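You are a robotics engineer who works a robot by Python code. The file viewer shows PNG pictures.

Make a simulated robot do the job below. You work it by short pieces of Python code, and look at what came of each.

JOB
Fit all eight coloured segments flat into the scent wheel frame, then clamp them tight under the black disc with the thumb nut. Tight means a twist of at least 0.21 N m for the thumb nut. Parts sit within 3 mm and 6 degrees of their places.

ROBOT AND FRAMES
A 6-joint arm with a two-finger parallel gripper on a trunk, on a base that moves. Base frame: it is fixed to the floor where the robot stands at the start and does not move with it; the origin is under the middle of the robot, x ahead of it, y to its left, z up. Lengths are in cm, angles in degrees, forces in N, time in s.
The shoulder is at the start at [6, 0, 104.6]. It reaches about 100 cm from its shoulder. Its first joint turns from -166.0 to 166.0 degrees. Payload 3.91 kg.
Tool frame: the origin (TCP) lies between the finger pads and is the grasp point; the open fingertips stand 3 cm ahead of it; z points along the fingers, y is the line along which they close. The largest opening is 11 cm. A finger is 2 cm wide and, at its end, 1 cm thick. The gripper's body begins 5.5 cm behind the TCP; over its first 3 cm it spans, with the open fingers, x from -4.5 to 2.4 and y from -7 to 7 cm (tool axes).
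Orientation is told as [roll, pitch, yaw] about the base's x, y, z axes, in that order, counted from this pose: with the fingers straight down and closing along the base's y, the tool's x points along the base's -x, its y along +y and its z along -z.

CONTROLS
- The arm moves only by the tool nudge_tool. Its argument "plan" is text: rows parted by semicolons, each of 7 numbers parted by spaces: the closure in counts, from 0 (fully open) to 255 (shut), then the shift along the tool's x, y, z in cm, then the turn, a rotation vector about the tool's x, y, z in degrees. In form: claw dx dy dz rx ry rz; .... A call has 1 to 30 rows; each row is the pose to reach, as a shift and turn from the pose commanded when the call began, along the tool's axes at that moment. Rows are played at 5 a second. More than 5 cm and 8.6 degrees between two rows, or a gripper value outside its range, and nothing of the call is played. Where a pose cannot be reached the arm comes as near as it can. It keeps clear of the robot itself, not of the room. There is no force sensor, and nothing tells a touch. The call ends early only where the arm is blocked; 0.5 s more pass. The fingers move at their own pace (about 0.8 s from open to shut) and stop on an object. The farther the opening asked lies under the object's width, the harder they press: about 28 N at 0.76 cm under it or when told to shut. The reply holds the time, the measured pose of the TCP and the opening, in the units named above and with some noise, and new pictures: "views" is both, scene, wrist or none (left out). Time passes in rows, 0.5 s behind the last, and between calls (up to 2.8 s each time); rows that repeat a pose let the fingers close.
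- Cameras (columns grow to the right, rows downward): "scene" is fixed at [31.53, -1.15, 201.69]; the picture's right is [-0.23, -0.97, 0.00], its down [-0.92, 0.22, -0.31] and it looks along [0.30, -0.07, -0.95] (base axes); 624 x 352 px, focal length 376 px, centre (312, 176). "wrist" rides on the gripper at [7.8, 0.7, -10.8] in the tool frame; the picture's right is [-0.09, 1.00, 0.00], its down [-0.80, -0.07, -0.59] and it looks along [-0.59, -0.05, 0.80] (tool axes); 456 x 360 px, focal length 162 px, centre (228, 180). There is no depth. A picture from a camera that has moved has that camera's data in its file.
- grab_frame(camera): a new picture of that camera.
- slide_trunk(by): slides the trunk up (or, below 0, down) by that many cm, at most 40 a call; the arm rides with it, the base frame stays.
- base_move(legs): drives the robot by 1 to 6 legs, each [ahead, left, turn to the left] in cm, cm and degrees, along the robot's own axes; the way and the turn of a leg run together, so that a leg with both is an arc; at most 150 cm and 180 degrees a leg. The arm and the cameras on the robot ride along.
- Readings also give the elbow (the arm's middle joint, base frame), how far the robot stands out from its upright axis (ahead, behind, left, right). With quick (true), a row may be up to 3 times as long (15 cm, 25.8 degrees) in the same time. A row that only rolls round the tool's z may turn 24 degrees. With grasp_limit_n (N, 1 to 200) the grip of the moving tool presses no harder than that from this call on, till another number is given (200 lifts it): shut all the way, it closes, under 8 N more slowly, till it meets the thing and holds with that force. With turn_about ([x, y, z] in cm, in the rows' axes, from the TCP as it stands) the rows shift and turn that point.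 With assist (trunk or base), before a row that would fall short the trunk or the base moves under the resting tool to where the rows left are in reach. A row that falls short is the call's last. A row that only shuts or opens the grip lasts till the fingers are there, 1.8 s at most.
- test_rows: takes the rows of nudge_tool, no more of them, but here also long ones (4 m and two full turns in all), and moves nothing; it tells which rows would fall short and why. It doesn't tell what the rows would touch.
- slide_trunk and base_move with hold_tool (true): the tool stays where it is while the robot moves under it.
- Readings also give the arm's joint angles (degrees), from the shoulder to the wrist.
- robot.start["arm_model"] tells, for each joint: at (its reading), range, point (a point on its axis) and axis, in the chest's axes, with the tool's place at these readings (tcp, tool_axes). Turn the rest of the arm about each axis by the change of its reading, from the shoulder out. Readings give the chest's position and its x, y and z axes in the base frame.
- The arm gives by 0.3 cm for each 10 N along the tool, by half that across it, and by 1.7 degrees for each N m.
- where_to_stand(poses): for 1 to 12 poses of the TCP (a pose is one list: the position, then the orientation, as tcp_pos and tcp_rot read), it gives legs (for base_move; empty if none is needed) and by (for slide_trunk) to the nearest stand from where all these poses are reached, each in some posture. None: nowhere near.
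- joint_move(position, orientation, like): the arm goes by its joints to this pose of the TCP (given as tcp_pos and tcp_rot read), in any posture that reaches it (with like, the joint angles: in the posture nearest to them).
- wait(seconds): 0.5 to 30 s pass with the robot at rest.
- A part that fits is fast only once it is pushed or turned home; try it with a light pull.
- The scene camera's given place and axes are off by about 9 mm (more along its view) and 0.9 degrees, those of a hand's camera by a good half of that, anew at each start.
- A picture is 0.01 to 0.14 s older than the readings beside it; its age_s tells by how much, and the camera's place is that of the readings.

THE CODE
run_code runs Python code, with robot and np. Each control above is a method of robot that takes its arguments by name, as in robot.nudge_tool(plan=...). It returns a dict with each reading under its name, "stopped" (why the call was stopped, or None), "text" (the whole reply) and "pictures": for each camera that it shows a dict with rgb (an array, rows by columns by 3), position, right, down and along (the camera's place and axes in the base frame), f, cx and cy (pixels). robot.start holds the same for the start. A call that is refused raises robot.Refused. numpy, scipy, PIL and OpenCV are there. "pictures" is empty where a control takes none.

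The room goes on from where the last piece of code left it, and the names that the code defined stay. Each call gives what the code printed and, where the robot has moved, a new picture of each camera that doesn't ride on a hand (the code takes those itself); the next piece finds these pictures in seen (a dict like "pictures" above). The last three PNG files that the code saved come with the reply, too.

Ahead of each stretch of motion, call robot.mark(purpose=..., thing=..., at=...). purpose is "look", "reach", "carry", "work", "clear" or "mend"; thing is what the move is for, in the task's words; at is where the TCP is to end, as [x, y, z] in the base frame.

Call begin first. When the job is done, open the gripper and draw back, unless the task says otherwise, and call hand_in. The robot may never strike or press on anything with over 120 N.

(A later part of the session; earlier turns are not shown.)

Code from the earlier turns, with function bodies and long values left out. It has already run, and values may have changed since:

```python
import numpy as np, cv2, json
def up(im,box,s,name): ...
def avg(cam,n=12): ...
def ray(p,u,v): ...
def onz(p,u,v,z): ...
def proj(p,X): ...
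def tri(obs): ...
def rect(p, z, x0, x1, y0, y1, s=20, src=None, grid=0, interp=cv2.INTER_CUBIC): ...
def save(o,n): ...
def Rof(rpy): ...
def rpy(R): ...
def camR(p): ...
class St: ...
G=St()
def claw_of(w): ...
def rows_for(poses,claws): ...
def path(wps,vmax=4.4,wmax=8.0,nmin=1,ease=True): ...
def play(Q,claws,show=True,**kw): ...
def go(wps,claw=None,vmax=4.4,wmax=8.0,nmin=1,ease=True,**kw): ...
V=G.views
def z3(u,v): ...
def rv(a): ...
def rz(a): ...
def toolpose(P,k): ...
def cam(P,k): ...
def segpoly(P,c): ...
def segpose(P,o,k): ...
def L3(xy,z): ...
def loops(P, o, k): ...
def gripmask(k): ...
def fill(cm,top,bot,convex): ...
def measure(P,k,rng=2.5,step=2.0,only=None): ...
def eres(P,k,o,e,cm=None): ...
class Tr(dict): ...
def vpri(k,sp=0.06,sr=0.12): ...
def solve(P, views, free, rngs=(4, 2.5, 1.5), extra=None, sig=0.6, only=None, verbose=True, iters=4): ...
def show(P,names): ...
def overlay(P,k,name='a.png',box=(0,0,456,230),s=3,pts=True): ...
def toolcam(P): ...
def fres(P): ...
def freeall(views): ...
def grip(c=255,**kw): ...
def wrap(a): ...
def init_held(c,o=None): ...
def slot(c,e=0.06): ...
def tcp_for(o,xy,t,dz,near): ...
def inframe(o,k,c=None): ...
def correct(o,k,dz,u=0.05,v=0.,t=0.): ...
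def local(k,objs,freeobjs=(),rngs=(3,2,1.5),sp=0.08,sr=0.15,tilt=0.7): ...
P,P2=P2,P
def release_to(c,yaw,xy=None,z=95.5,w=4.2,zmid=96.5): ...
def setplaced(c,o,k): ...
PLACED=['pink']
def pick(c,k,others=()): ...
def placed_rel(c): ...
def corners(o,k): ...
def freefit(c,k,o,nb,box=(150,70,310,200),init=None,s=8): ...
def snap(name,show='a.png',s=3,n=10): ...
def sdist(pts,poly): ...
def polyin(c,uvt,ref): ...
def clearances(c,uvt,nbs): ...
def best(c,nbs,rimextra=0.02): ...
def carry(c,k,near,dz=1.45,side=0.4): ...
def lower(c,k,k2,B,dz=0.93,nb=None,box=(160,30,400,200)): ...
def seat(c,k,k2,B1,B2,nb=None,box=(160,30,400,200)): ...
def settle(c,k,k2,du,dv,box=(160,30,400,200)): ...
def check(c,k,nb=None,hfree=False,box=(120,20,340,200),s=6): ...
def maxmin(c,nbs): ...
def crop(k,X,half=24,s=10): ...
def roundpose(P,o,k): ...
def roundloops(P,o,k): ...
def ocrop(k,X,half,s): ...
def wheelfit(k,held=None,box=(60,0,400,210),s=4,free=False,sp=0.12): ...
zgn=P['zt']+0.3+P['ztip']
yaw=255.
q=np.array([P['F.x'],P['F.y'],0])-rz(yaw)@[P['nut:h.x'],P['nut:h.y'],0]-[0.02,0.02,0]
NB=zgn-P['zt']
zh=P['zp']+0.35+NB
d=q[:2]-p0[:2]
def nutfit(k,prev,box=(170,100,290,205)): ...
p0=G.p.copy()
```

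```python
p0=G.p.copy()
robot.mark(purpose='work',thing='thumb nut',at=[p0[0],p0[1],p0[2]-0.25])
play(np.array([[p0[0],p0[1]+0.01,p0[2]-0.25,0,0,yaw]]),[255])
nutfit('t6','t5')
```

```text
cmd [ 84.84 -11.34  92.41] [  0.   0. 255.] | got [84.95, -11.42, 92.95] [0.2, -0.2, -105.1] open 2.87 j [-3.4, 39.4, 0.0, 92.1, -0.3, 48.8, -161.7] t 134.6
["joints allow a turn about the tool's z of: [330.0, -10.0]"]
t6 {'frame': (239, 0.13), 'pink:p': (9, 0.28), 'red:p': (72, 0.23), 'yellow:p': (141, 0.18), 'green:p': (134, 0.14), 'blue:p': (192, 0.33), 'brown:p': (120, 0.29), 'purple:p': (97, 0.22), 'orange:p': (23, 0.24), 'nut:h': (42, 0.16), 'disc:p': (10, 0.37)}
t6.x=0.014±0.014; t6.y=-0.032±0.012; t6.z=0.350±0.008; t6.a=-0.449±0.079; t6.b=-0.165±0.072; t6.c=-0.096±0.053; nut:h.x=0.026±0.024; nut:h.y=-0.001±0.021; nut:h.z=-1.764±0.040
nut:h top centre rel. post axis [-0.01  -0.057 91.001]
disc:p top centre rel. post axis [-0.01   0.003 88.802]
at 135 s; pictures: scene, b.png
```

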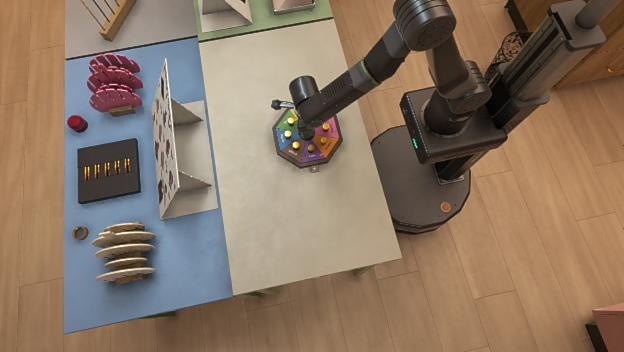

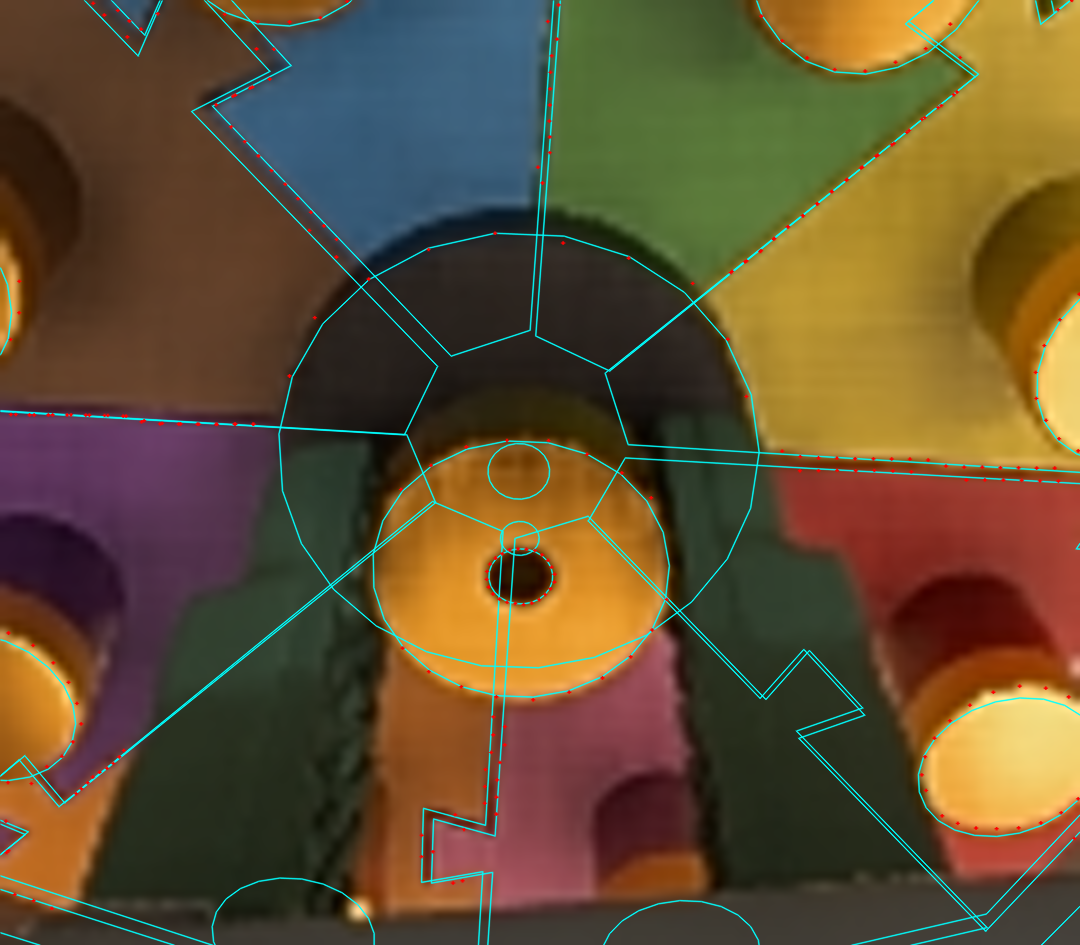

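```python
def rolls(y1,step=22.,ease=True):
    y0=G.rpy[2]; n=int(np.ceil(abs(y1-y0)/step+(1 if ease else 0))); w=np.ones(n)
    if ease and n>2: w[0]=0.55; w[-1]=0.45
    s=np.cumsum(w)/w.sum()
    return np.array([[*G.p,0,0,y0+(y1-y0)*f] for f in s])
robot.mark(purpose='work',thing='thumb nut',at=list(G.p))
Q=rolls(-73); play(Q,[255]*len(Q))
P['t6.a']=P['t6.b']=0; P['t6.z']=0.2
nutfit('t7','t6')
```

```text
cmd [ 84.84 -11.34  92.41] [  0.   0. -73.] | got [84.97, -11.47, 92.86] [0.1, -0.1, -72.7] open 2.89 j [-3.3, 39.4, 0.0, 92.1, 0.0, 48.6, 165.6] t 138.2
["joints allow a turn about the tool's z of: [0.0, -330.0]"]
t7 {'frame': (233, 0.15), 'pink:p': (4, 0.24), 'red:p': (19, 0.68), 'yellow:p': (102, 0.14), 'green:p': (154, 0.17), 'blue:p': (201, 0.3), 'brown:p': (160, 0.19), 'purple:p': (143, 0.16), 'orange:p': (68, 0.2), 'nut:h': (47, 0.31), 'disc:p': (8, 0.36)}
t7.x=0.046±0.013; t7.y=-0.029±0.012; t7.z=0.238±0.008; t7.a=-0.289±0.078; t7.b=-0.019±0.071; t7.c=0.330±0.053; nut:h.x=0.030±0.024; nut:h.y=-0.005±0.020; nut:h.z=-1.748±0.040
nut:h top centre rel. post axis [ 0.029 -0.054 90.905]
disc:p top centre rel. post axis [-0.01   0.003 88.802]
at 138 s; pictures: scene, b.png
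```

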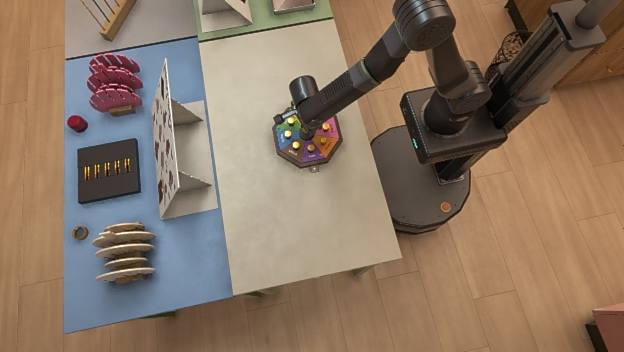

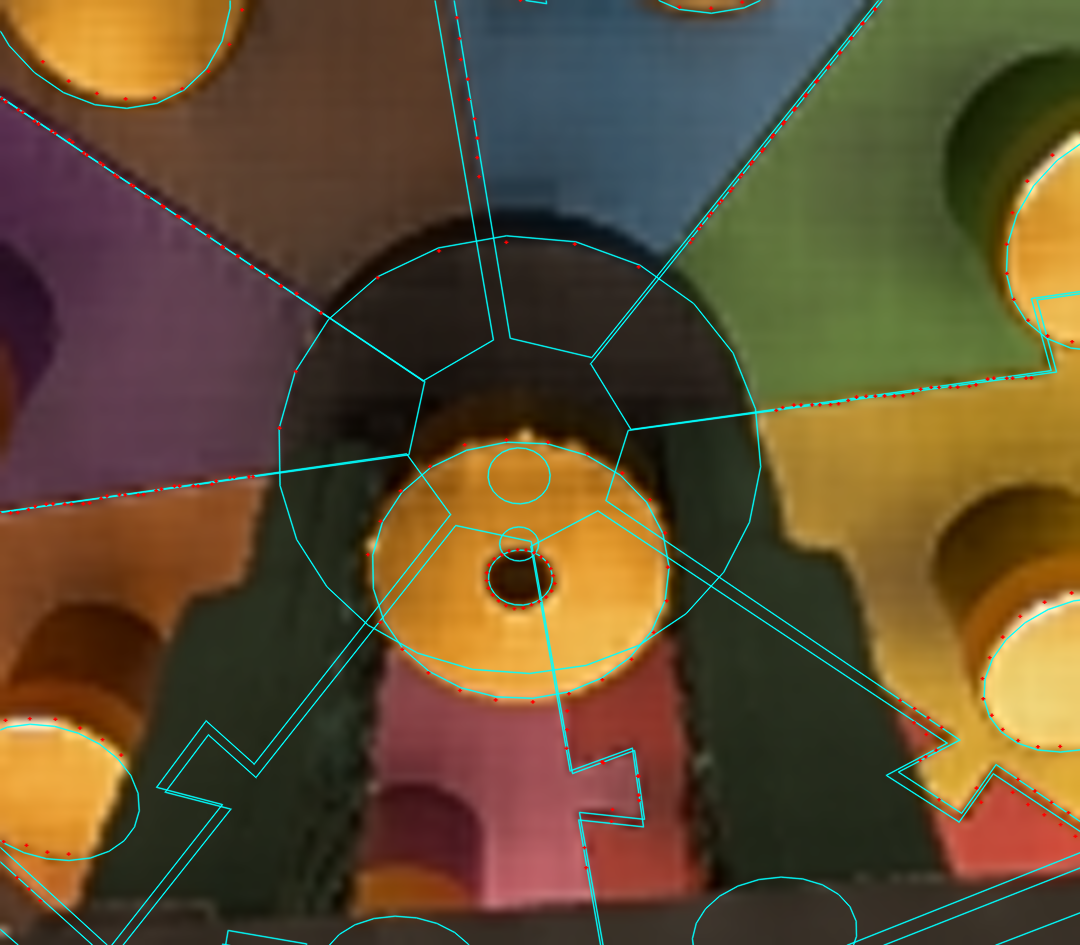

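```python
def stroke(y_hi=255.,y_lo=-73.,**kw):
    y0=G.rpy[2]; n1=int(np.ceil((y_hi-y0)/23.6)); n2=int(np.ceil((y_hi-y_lo)/23.6))
    ys=[y0]+list(np.linspace(y0,y_hi,n1+1)[1:])+[y_hi]+list(np.linspace(y_hi,y_lo,n2+1)[1:])
    cl=[claw_of(4.0)]*(n1+1)+[255]*(n2+1)
    return play(np.array([[*G.p,0,0,y] for y in ys]),cl,**kw)
def nutfit(k,prev,box=(170,100,290,205)):
    snap(k,None)
    for a in 'xyzabc': P[k+'.'+a]=P[prev+'.'+a]
    V[k]['objs']=['frame']+[x+':p' for x in PLACED]+['nut:h','disc:p']
    fr=vpri(k,0.25,0.15); fr[k+'.c']=(0.3,1.5); fr[k+'.a']=(-0.2,0.3)
    for x in PLACED:
        o=x+':p'; fr.update({o+'.x':(None,.02),o+'.y':(None,.02),o+'.t':(None,.15)})
    solve(P,[k],fr,rngs=(3,2,1.5),verbose=False,only=['frame']+[x+':p' for x in PLACED])
    # the nut stands on the post's axis: only its height is free
    P.update({'nut:p.x':P['F.x']+0.02,'nut:p.y':P['F.y']-0.05}); P.setdefault('nut:p.z',90.8)
    V[k]['objs'][-2]='nut:p'
    solve(P,[k],{'nut:p.z':(None,.3),'nut:p.x':(None,.03),'nut:p.y':(None,.005)},rngs=(3,2,1.5),verbose=False,only=['nut:p'])
    print(k,'nut top %.3f'%P['nut:p.z'],'hand z off %.3f'%P[k+'.z'],'xy off %.3f %.3f'%(P[k+'.x'],P[k+'.y']),'yaw lag (camera) %.2f'%P[k+'.c'],'reading %.2f'%wrap(G.r['tcp_rot'][2]-G.rpy[2]),'j6',G.r['joint angles'][-1])
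    overlay(P,k,'b.png',box,9)
robot.mark(purpose='work',thing='thumb nut',at=list(G.p))
P['nut:p.z']=90.8
stroke(grasp_limit_n=16); nutfit('t8','t7')
if P['nut:p.z']<90.86 and P['t8.c']<0.7:
    stroke(); P['nut:p.z']-=0.09; nutfit('t9','t8')
```

```text
cmd [ 84.84 -11.34  92.41] [  0.   0. -73.] | got [84.98, -11.4, 92.5] [-0.3, -0.1, -73.3] open 2.93 j [-3.3, 39.7, 0.0, 92.3, 0.2, 48.0, 165.9] t 146.3
["joints allow a turn about the tool's z of: [0.0, -330.0]"]
t8 nut top 90.859 hand z off -0.070 xy off 0.036 0.000 yaw lag (camera) -0.20 reading -0.30 j6 165.9
cmd [ 84.84 -11.34  92.41] [  0.   0. -73.] | got [85.03, -11.26, 92.52] [-0.1, -0.2, -72.9] open 2.93 j [-3.3, 39.7, 0.0, 92.2, 0.1, 48.3, 165.8] t 154.0
["joints allow a turn about the tool's z of: [0.0, -330.0]"]
t9 nut top 90.748 hand z off -0.020 xy off 0.023 0.055 yaw lag (camera) -0.02 reading 0.10 j6 165.8
at 154 s; pictures: scene, b.png
```

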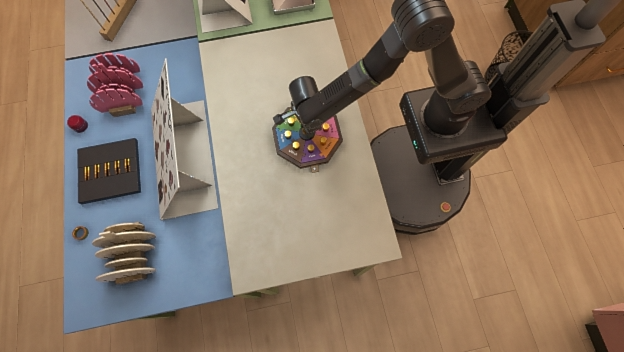

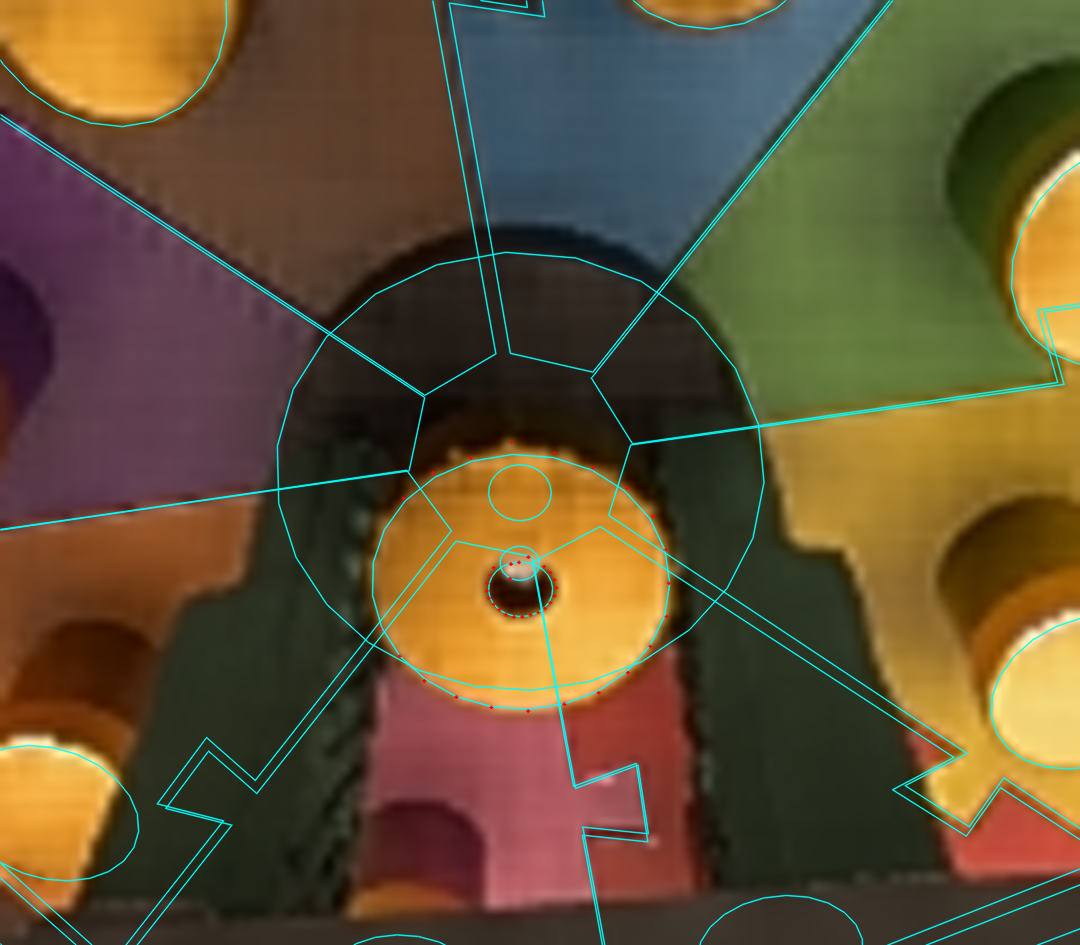

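```python
prev='t9'; hist=[90.905,90.859,90.748]
for i in range(10,14):
    k='t%d'%i; z0=P['nut:p.z']
    r=stroke()
    if r['stopped']: break
    P['nut:p.z']-=0.08; nutfit(k,prev); prev=k; hist.append(P['nut:p.z'])
    if P[k+'.c']>0.4 or z0-P['nut:p.z']<0.03: break
print(np.round(hist,3))
```

```text
cmd [ 84.84 -11.34  92.41] [  0.   0. -73.] | got [85.03, -11.27, 92.49] [-0.1, -0.1, -72.8] open 2.94 j [-3.3, 39.6, 0.0, 92.4, 0.0, 48.1, 165.8] t 162.6
["joints allow a turn about the tool's z of: [0.0, -330.0]"]
t10 nut top 90.634 hand z off -0.058 xy off 0.022 0.050 yaw lag (camera) 0.07 reading 0.20 j6 165.8
cmd [ 84.84 -11.34  92.41] [  0.   0. -73.] | got [85.0, -11.24, 92.82] [-0.1, 0.0, -73.1] open 2.87 j [-3.3, 39.4, 0.0, 92.2, 0.1, 48.4, 165.9] t 171.4
["joints allow a turn about the tool's z of: [0.0, -330.0]"]
t11 nut top 90.581 hand z off 0.185 xy off 0.004 0.101 yaw lag (camera) -0.12 reading -0.10 j6 165.9
cmd [ 84.84 -11.34  92.41] [  0.   0. -73.] | got [85.01, -11.3, 92.68] [0.1, -0.1, -72.9] open 2.91 j [-3.5, 39.5, 0.0, 92.2, -0.2, 48.2, 166.0] t 179.7
["joints allow a turn about the tool's z of: [0.0, -330.0]"]
t12 nut top 90.596 hand z off 0.094 xy off 0.000 0.118 yaw lag (camera) 0.10 reading 0.10 j6 166.0
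[90.905 90.859 90.748 90.634 90.581 90.596]
at 180 s; pictures: scene, b.png
```

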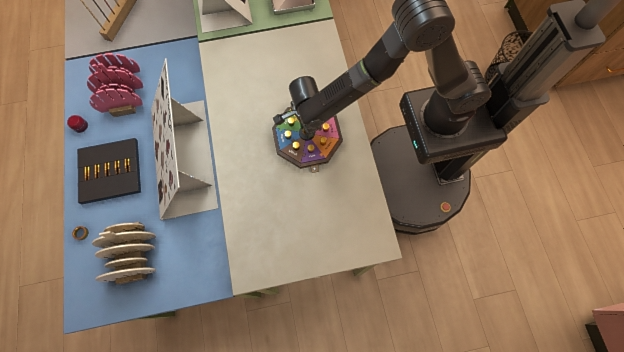

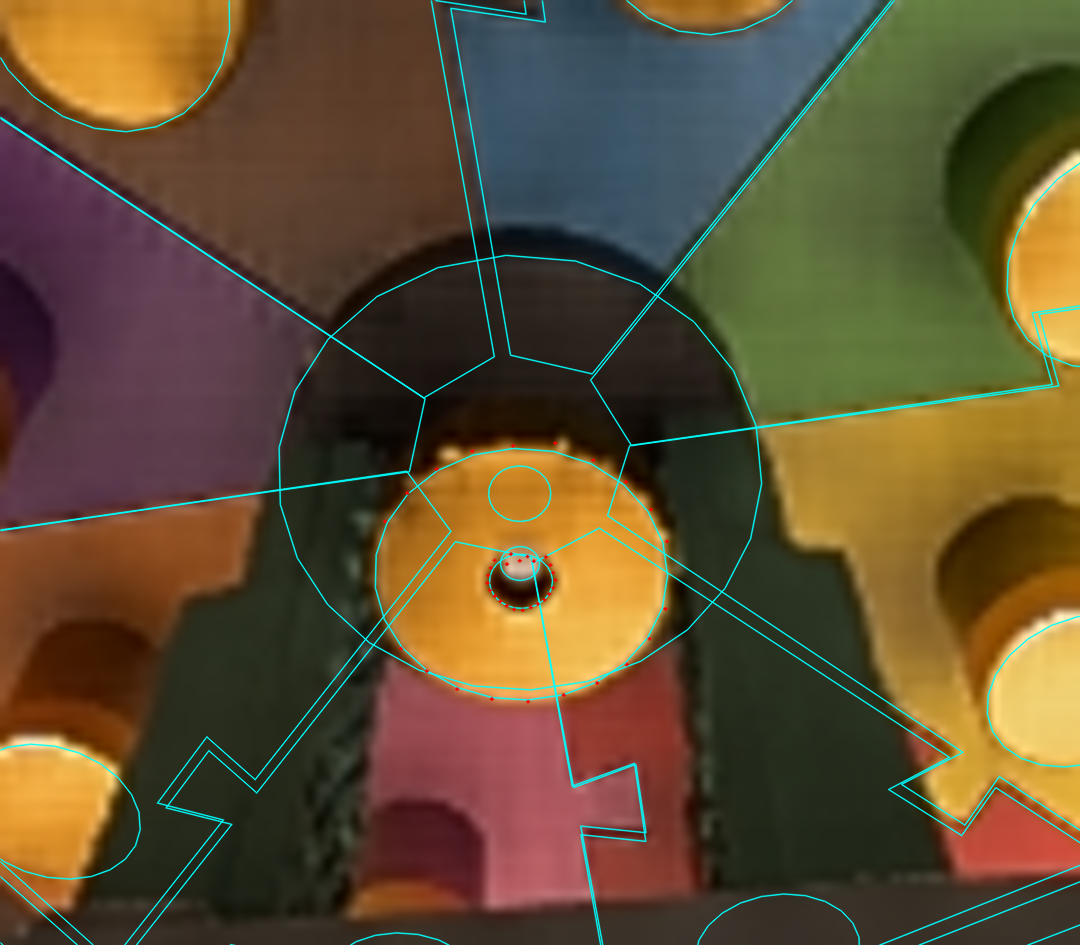

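```python
robot.mark(purpose='work',thing='thumb nut',at=list(G.p))
play(np.array([[*G.p,0,0,-73.],[*G.p,0,0,-74.],[*G.p,0,0,-75.]]),[255]*3,grasp_limit_n=200)
nutfit('t13','t12')
save(np.hstack([cv2.resize(V[k]['rgb'][135:190,200:258],None,fx=6,fy=6,interpolation=cv2.INTER_CUBIC) for k in ('t10','t11','t12','t13')]),'a.png')
```

```text
cmd [ 84.84 -11.34  92.41] [  0.   0. -75.] | got [85.01, -11.29, 92.68] [0.2, -0.1, -74.9] open 2.88 j [-3.5, 39.6, 0.0, 92.2, -0.3, 48.2, 167.9] t 180.5
["joints allow a turn about the tool's z of: [0.0, -340.0]"]
t13 nut top 90.591 hand z off 0.088 xy off 0.000 0.133 yaw lag (camera) 0.26 reading 0.10 j6 167.9
at 180 s; pictures: scene, b.png, a.png
```

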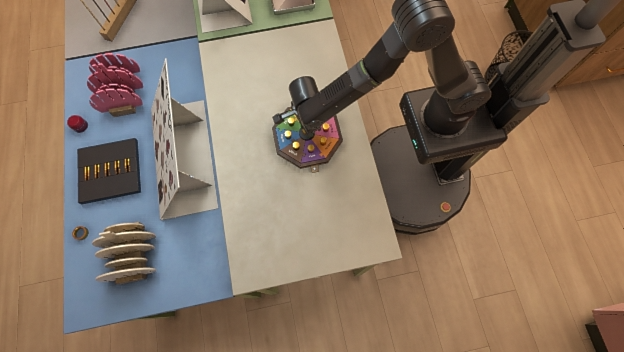

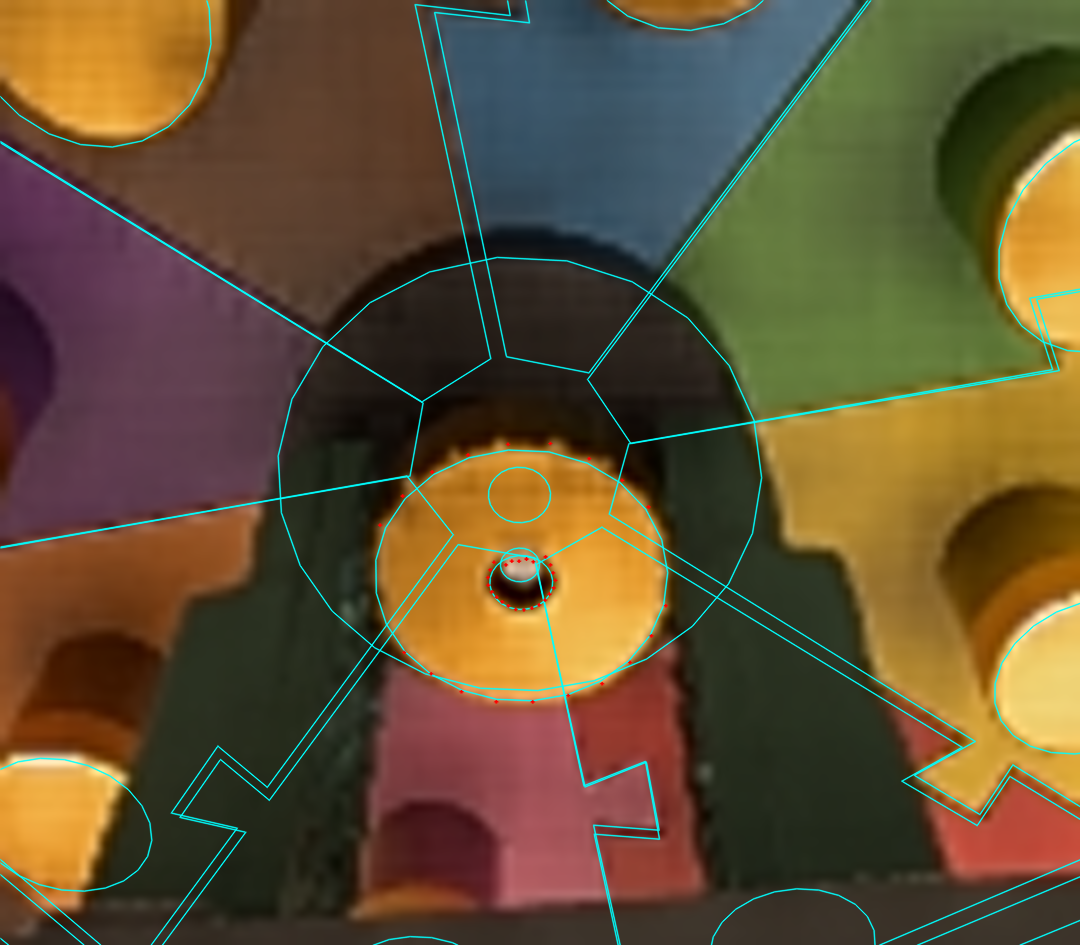

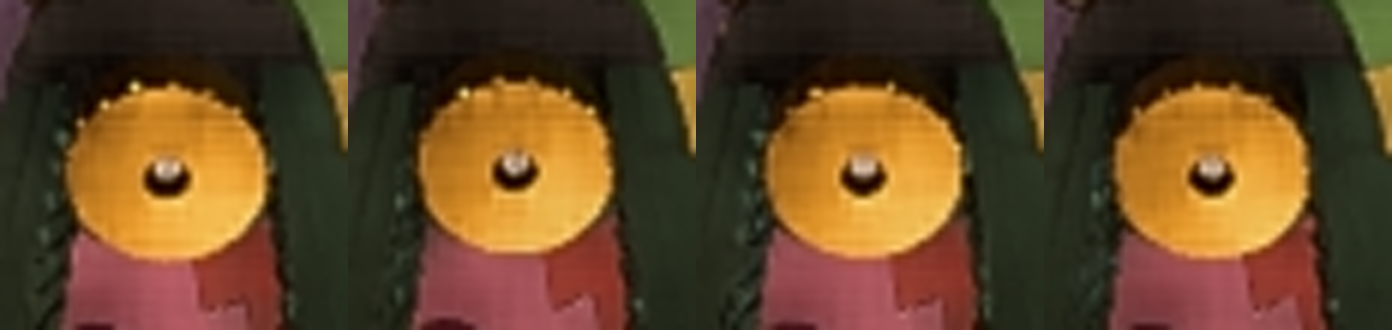

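```python
snap('t13b',None,n=40)
for a in 'xyzabc': P['t13b.'+a]=P['t13.'+a]
ZT=dict(t7=90.93,t8=90.85,t9=90.75,t10=90.64,t11=90.59,t12=90.59,t13b=90.59)
def unwrap(k,zt):
    cm=cam(P,k); ang=np.radians(np.arange(30,185,0.125)); rows=[]
    prof=[(r,0) for r in np.arange(1.2,1.5,0.01)]+[(1.5,-h) for h in np.arange(0,1.25,0.012)]
    X=np.array([np.c_[P['F.x']+0.02+r*np.cos(ang),P['F.y']-0.05+r*np.sin(ang),np.full(len(ang),zt+h)] for r,h in prof])
    uv=(proj(cm,X)-0.5).astype(np.float32)
    o=cv2.remap(V[k]['f32'],uv[...,0],uv[...,1],cv2.INTER_CUBIC)
    return 255*(np.clip(o,0,255)/255)**0.55
save(np.vstack([unwrap(k,z) for k,z in ZT.items()]),'a.png')
def hole(k,zt):
    u,v=proj(cam(P,k),np.array([P['F.x']+0.02,P['F.y']-0.05,zt])); g=np.arange(-7,7,0.075,dtype=np.float32)
    U,W=np.meshgrid(u+g-0.5,v+g-0.5); return cv2.remap(V[k]['f32'],U.astype(np.float32),W.astype(np.float32),cv2.INTER_CUBIC)
save(np.hstack([hole(k,z) for k,z in ZT.items()]),'b.png')
save(255*(cv2.resize(V['t13b']['f32'][115:190,190:270],None,fx=13,fy=13,interpolation=cv2.INTER_CUBIC).clip(0,255)/255)**0.5,'c.png')
```

```text
at 180 s; pictures: a.png, b.png, c.png
```

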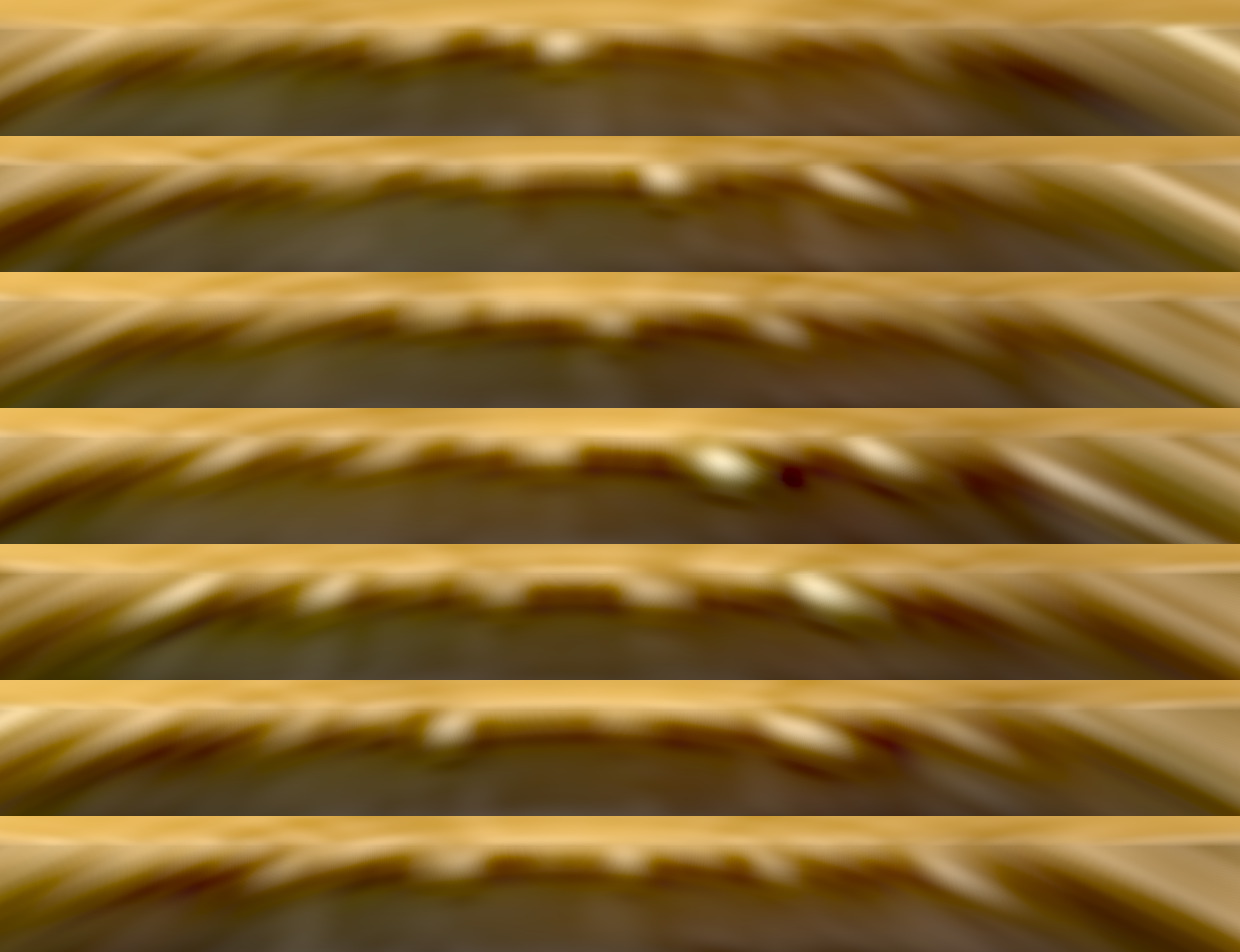

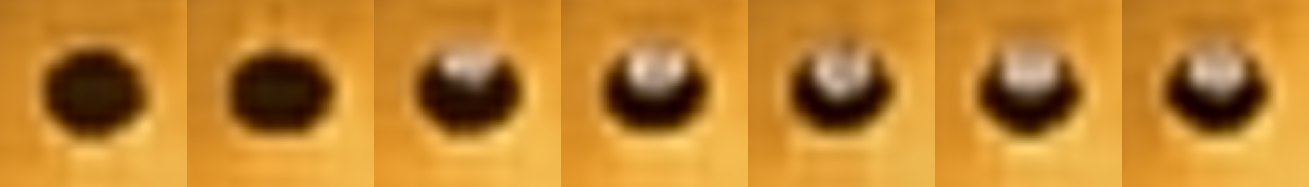

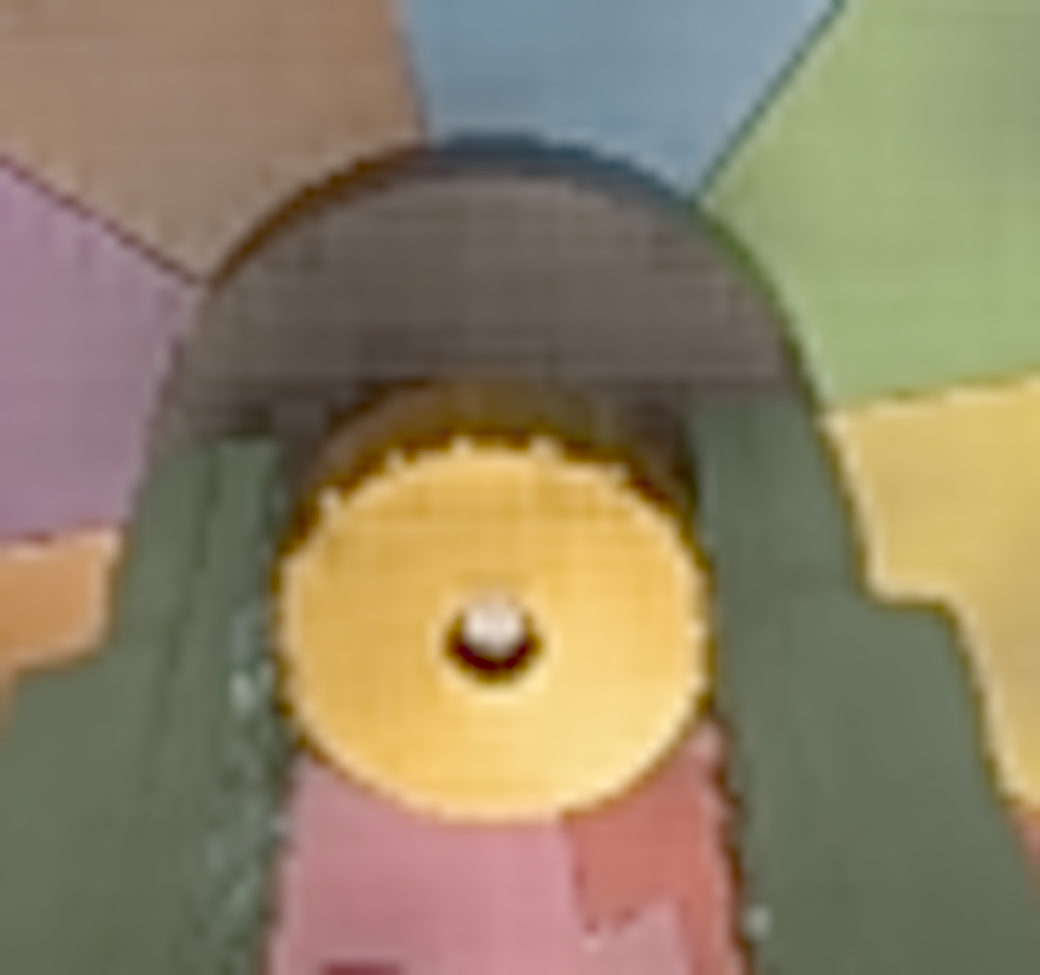

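```python
robot.mark(purpose='work',thing='thumb nut',at=list(G.p))
ys=[-75,-55,-35,-35,-39,-43]; cl=[claw_of(4.0)]*3+[255]*3
play(np.array([[*G.p,0,0,y] for y in ys]),cl,grasp_limit_n=200)
nutfit('t14','t13')
def unwrap(k,zt,a0=30,a1=230):
    cm=cam(P,k); ang=np.radians(np.arange(a0,a1,1/6.)); 
    prof=[(r,0) for r in np.arange(1.3,1.5,0.01)]+[(1.5,-h) for h in np.arange(0,0.8,0.012)]
    X=np.array([np.c_[P['F.x']+0.02+r*np.cos(ang),P['F.y']-0.05+r*np.sin(ang),np.full(len(ang),zt+h)] for r,h in prof])
    uv=(proj(cm,X)-0.5).astype(np.float32)
    o=cv2.remap(V[k]['f32'],uv[...,0],uv[...,1],cv2.INTER_CUBIC)
    o=255*(np.clip(o,0,255)/255)**0.55
    for a in range(47,a1,20): o[-15:,(a-a0)*6]=255
    return o
save(np.vstack([unwrap(k,90.59) for k in ('t11','t12','t13b','t14')]),'a.png')
```

```text
cmd [ 84.84 -11.34  92.41] [  0.   0. -43.] | got [85.02, -11.35, 92.65] [-0.1, -0.2, -43.0] open 2.87 j [-3.4, 39.6, 0.0, 92.2, 0.0, 48.4, 136.0] t 183.1
["joints allow a turn about the tool's z of: [30.0, -300.0]"]
t14 nut top 90.559 hand z off 0.067 xy off -0.025 0.074 yaw lag (camera) 0.05 reading 0.00 j6 136.0
at 183 s; pictures: scene, b.png, a.png
```

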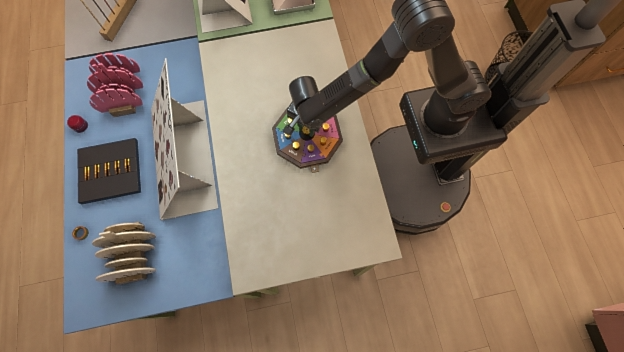

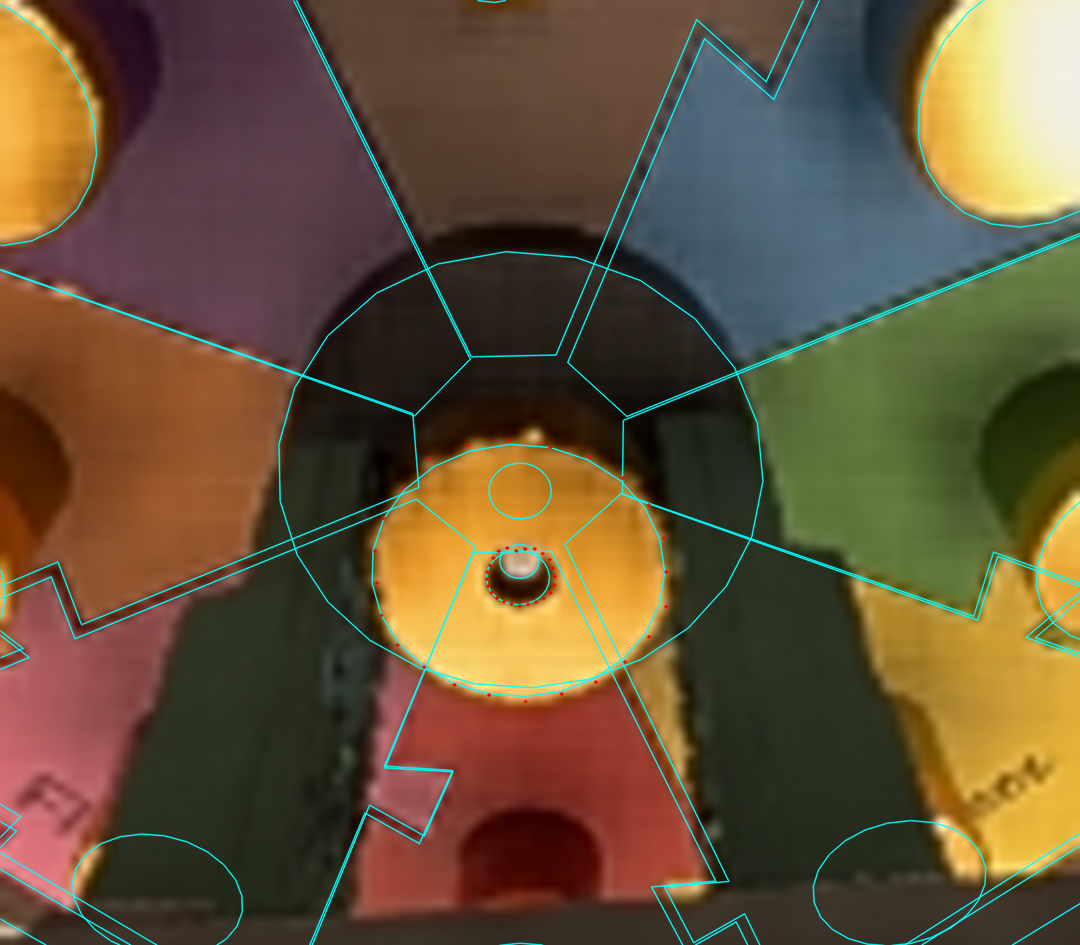

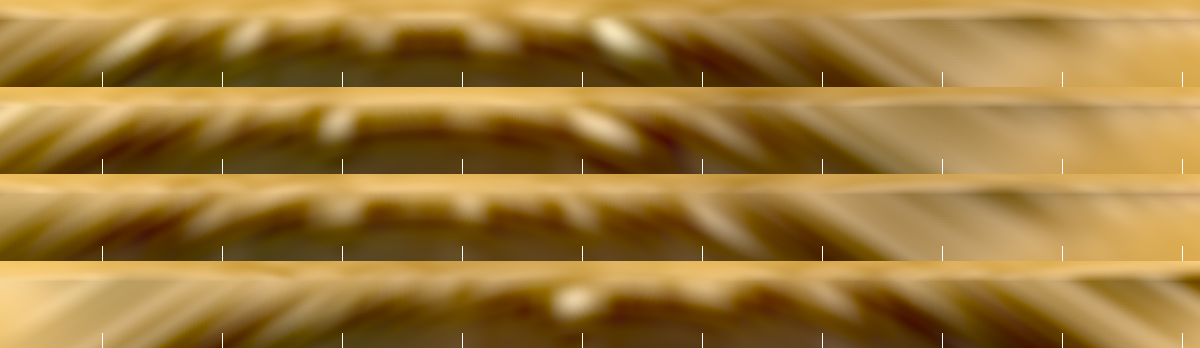

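```python
ys=[-46.5,-50,-53]
play(np.array([[*G.p,0,0,y] for y in ys]),[255]*3)
nutfit('t15','t14')
save(np.vstack([unwrap(k,90.58) for k in ('t12','t13b','t14','t15')]),'a.png')
```

```text
cmd [ 84.84 -11.34  92.41] [  0.   0. -53.] | got [84.96, -11.27, 92.66] [0.1, -0.2, -52.4] open 2.86 j [-3.5, 39.6, 0.0, 92.2, -0.1, 48.3, 145.3] t 184.0
["joints allow a turn about the tool's z of: [20.0, -310.0]"]
t15 nut top 90.602 hand z off 0.081 xy off -0.077 0.127 yaw lag (camera) 0.86 reading 0.60 j6 145.3
at 184 s; pictures: scene, b.png, a.png
```

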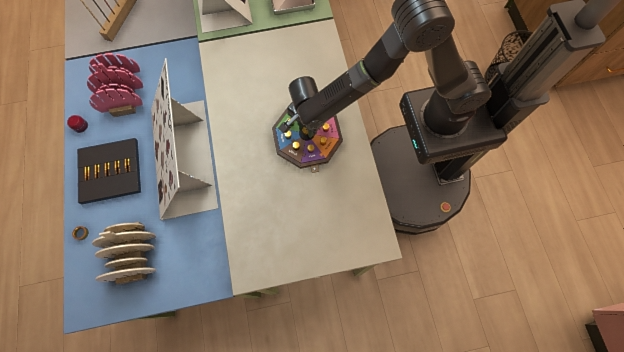

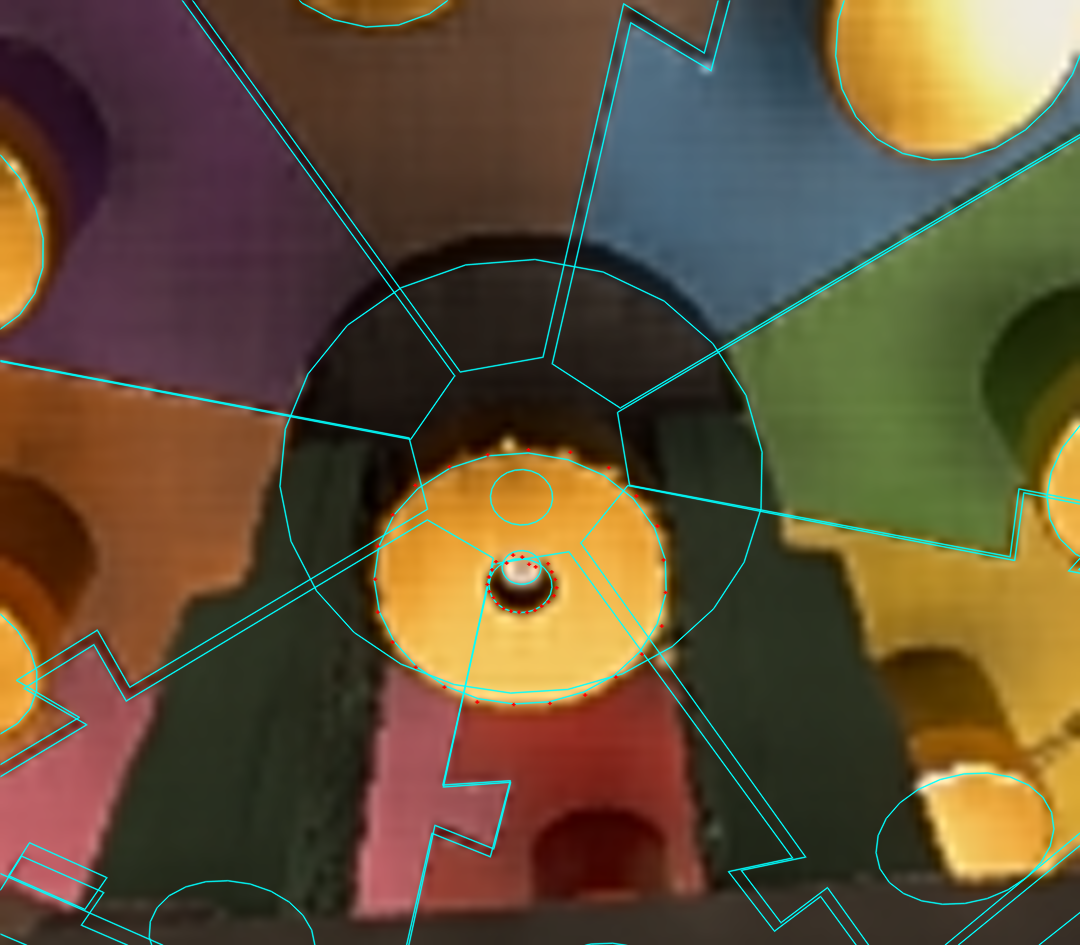

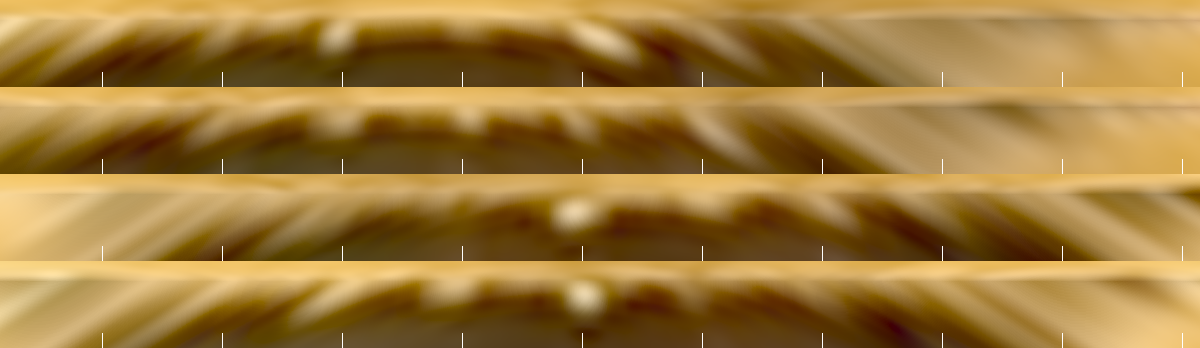

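```python
robot.mark(purpose='clear',thing='thumb nut',at=[G.p[0],G.p[1],100])
grip(claw_of(4.6))
nutfit('t16','t15')
print('spring-back deg',P['t15.c']-P['t16.c'],'-> N m',(P['t15.c']-P['t16.c'])/1.7)
save(np.vstack([unwrap(k,90.58) for k in ('t13b','t14','t15','t16')]),'a.png')
up(V['t16']['rgb'],(100,0,360,210),5,'c.png')
```

```text
cmd [ 84.84 -11.34  92.41] [  0.   0. -53.] | got [84.9, -11.31, 92.65] [0.0, -0.2, -52.8] open 4.64 j [-3.5, 39.6, 0.0, 92.2, -0.1, 48.3, 146.0] t 185.0
["joints allow a turn about the tool's z of: [20.0, -310.0]"]
t16 nut top 90.601 hand z off 0.060 xy off -0.132 0.072 yaw lag (camera) 0.17 reading 0.20 j6 146.0
spring-back deg 0.6858565080152723 -> N m 0.40344500471486605
at 185 s; pictures: scene, b.png, a.png, c.png
```

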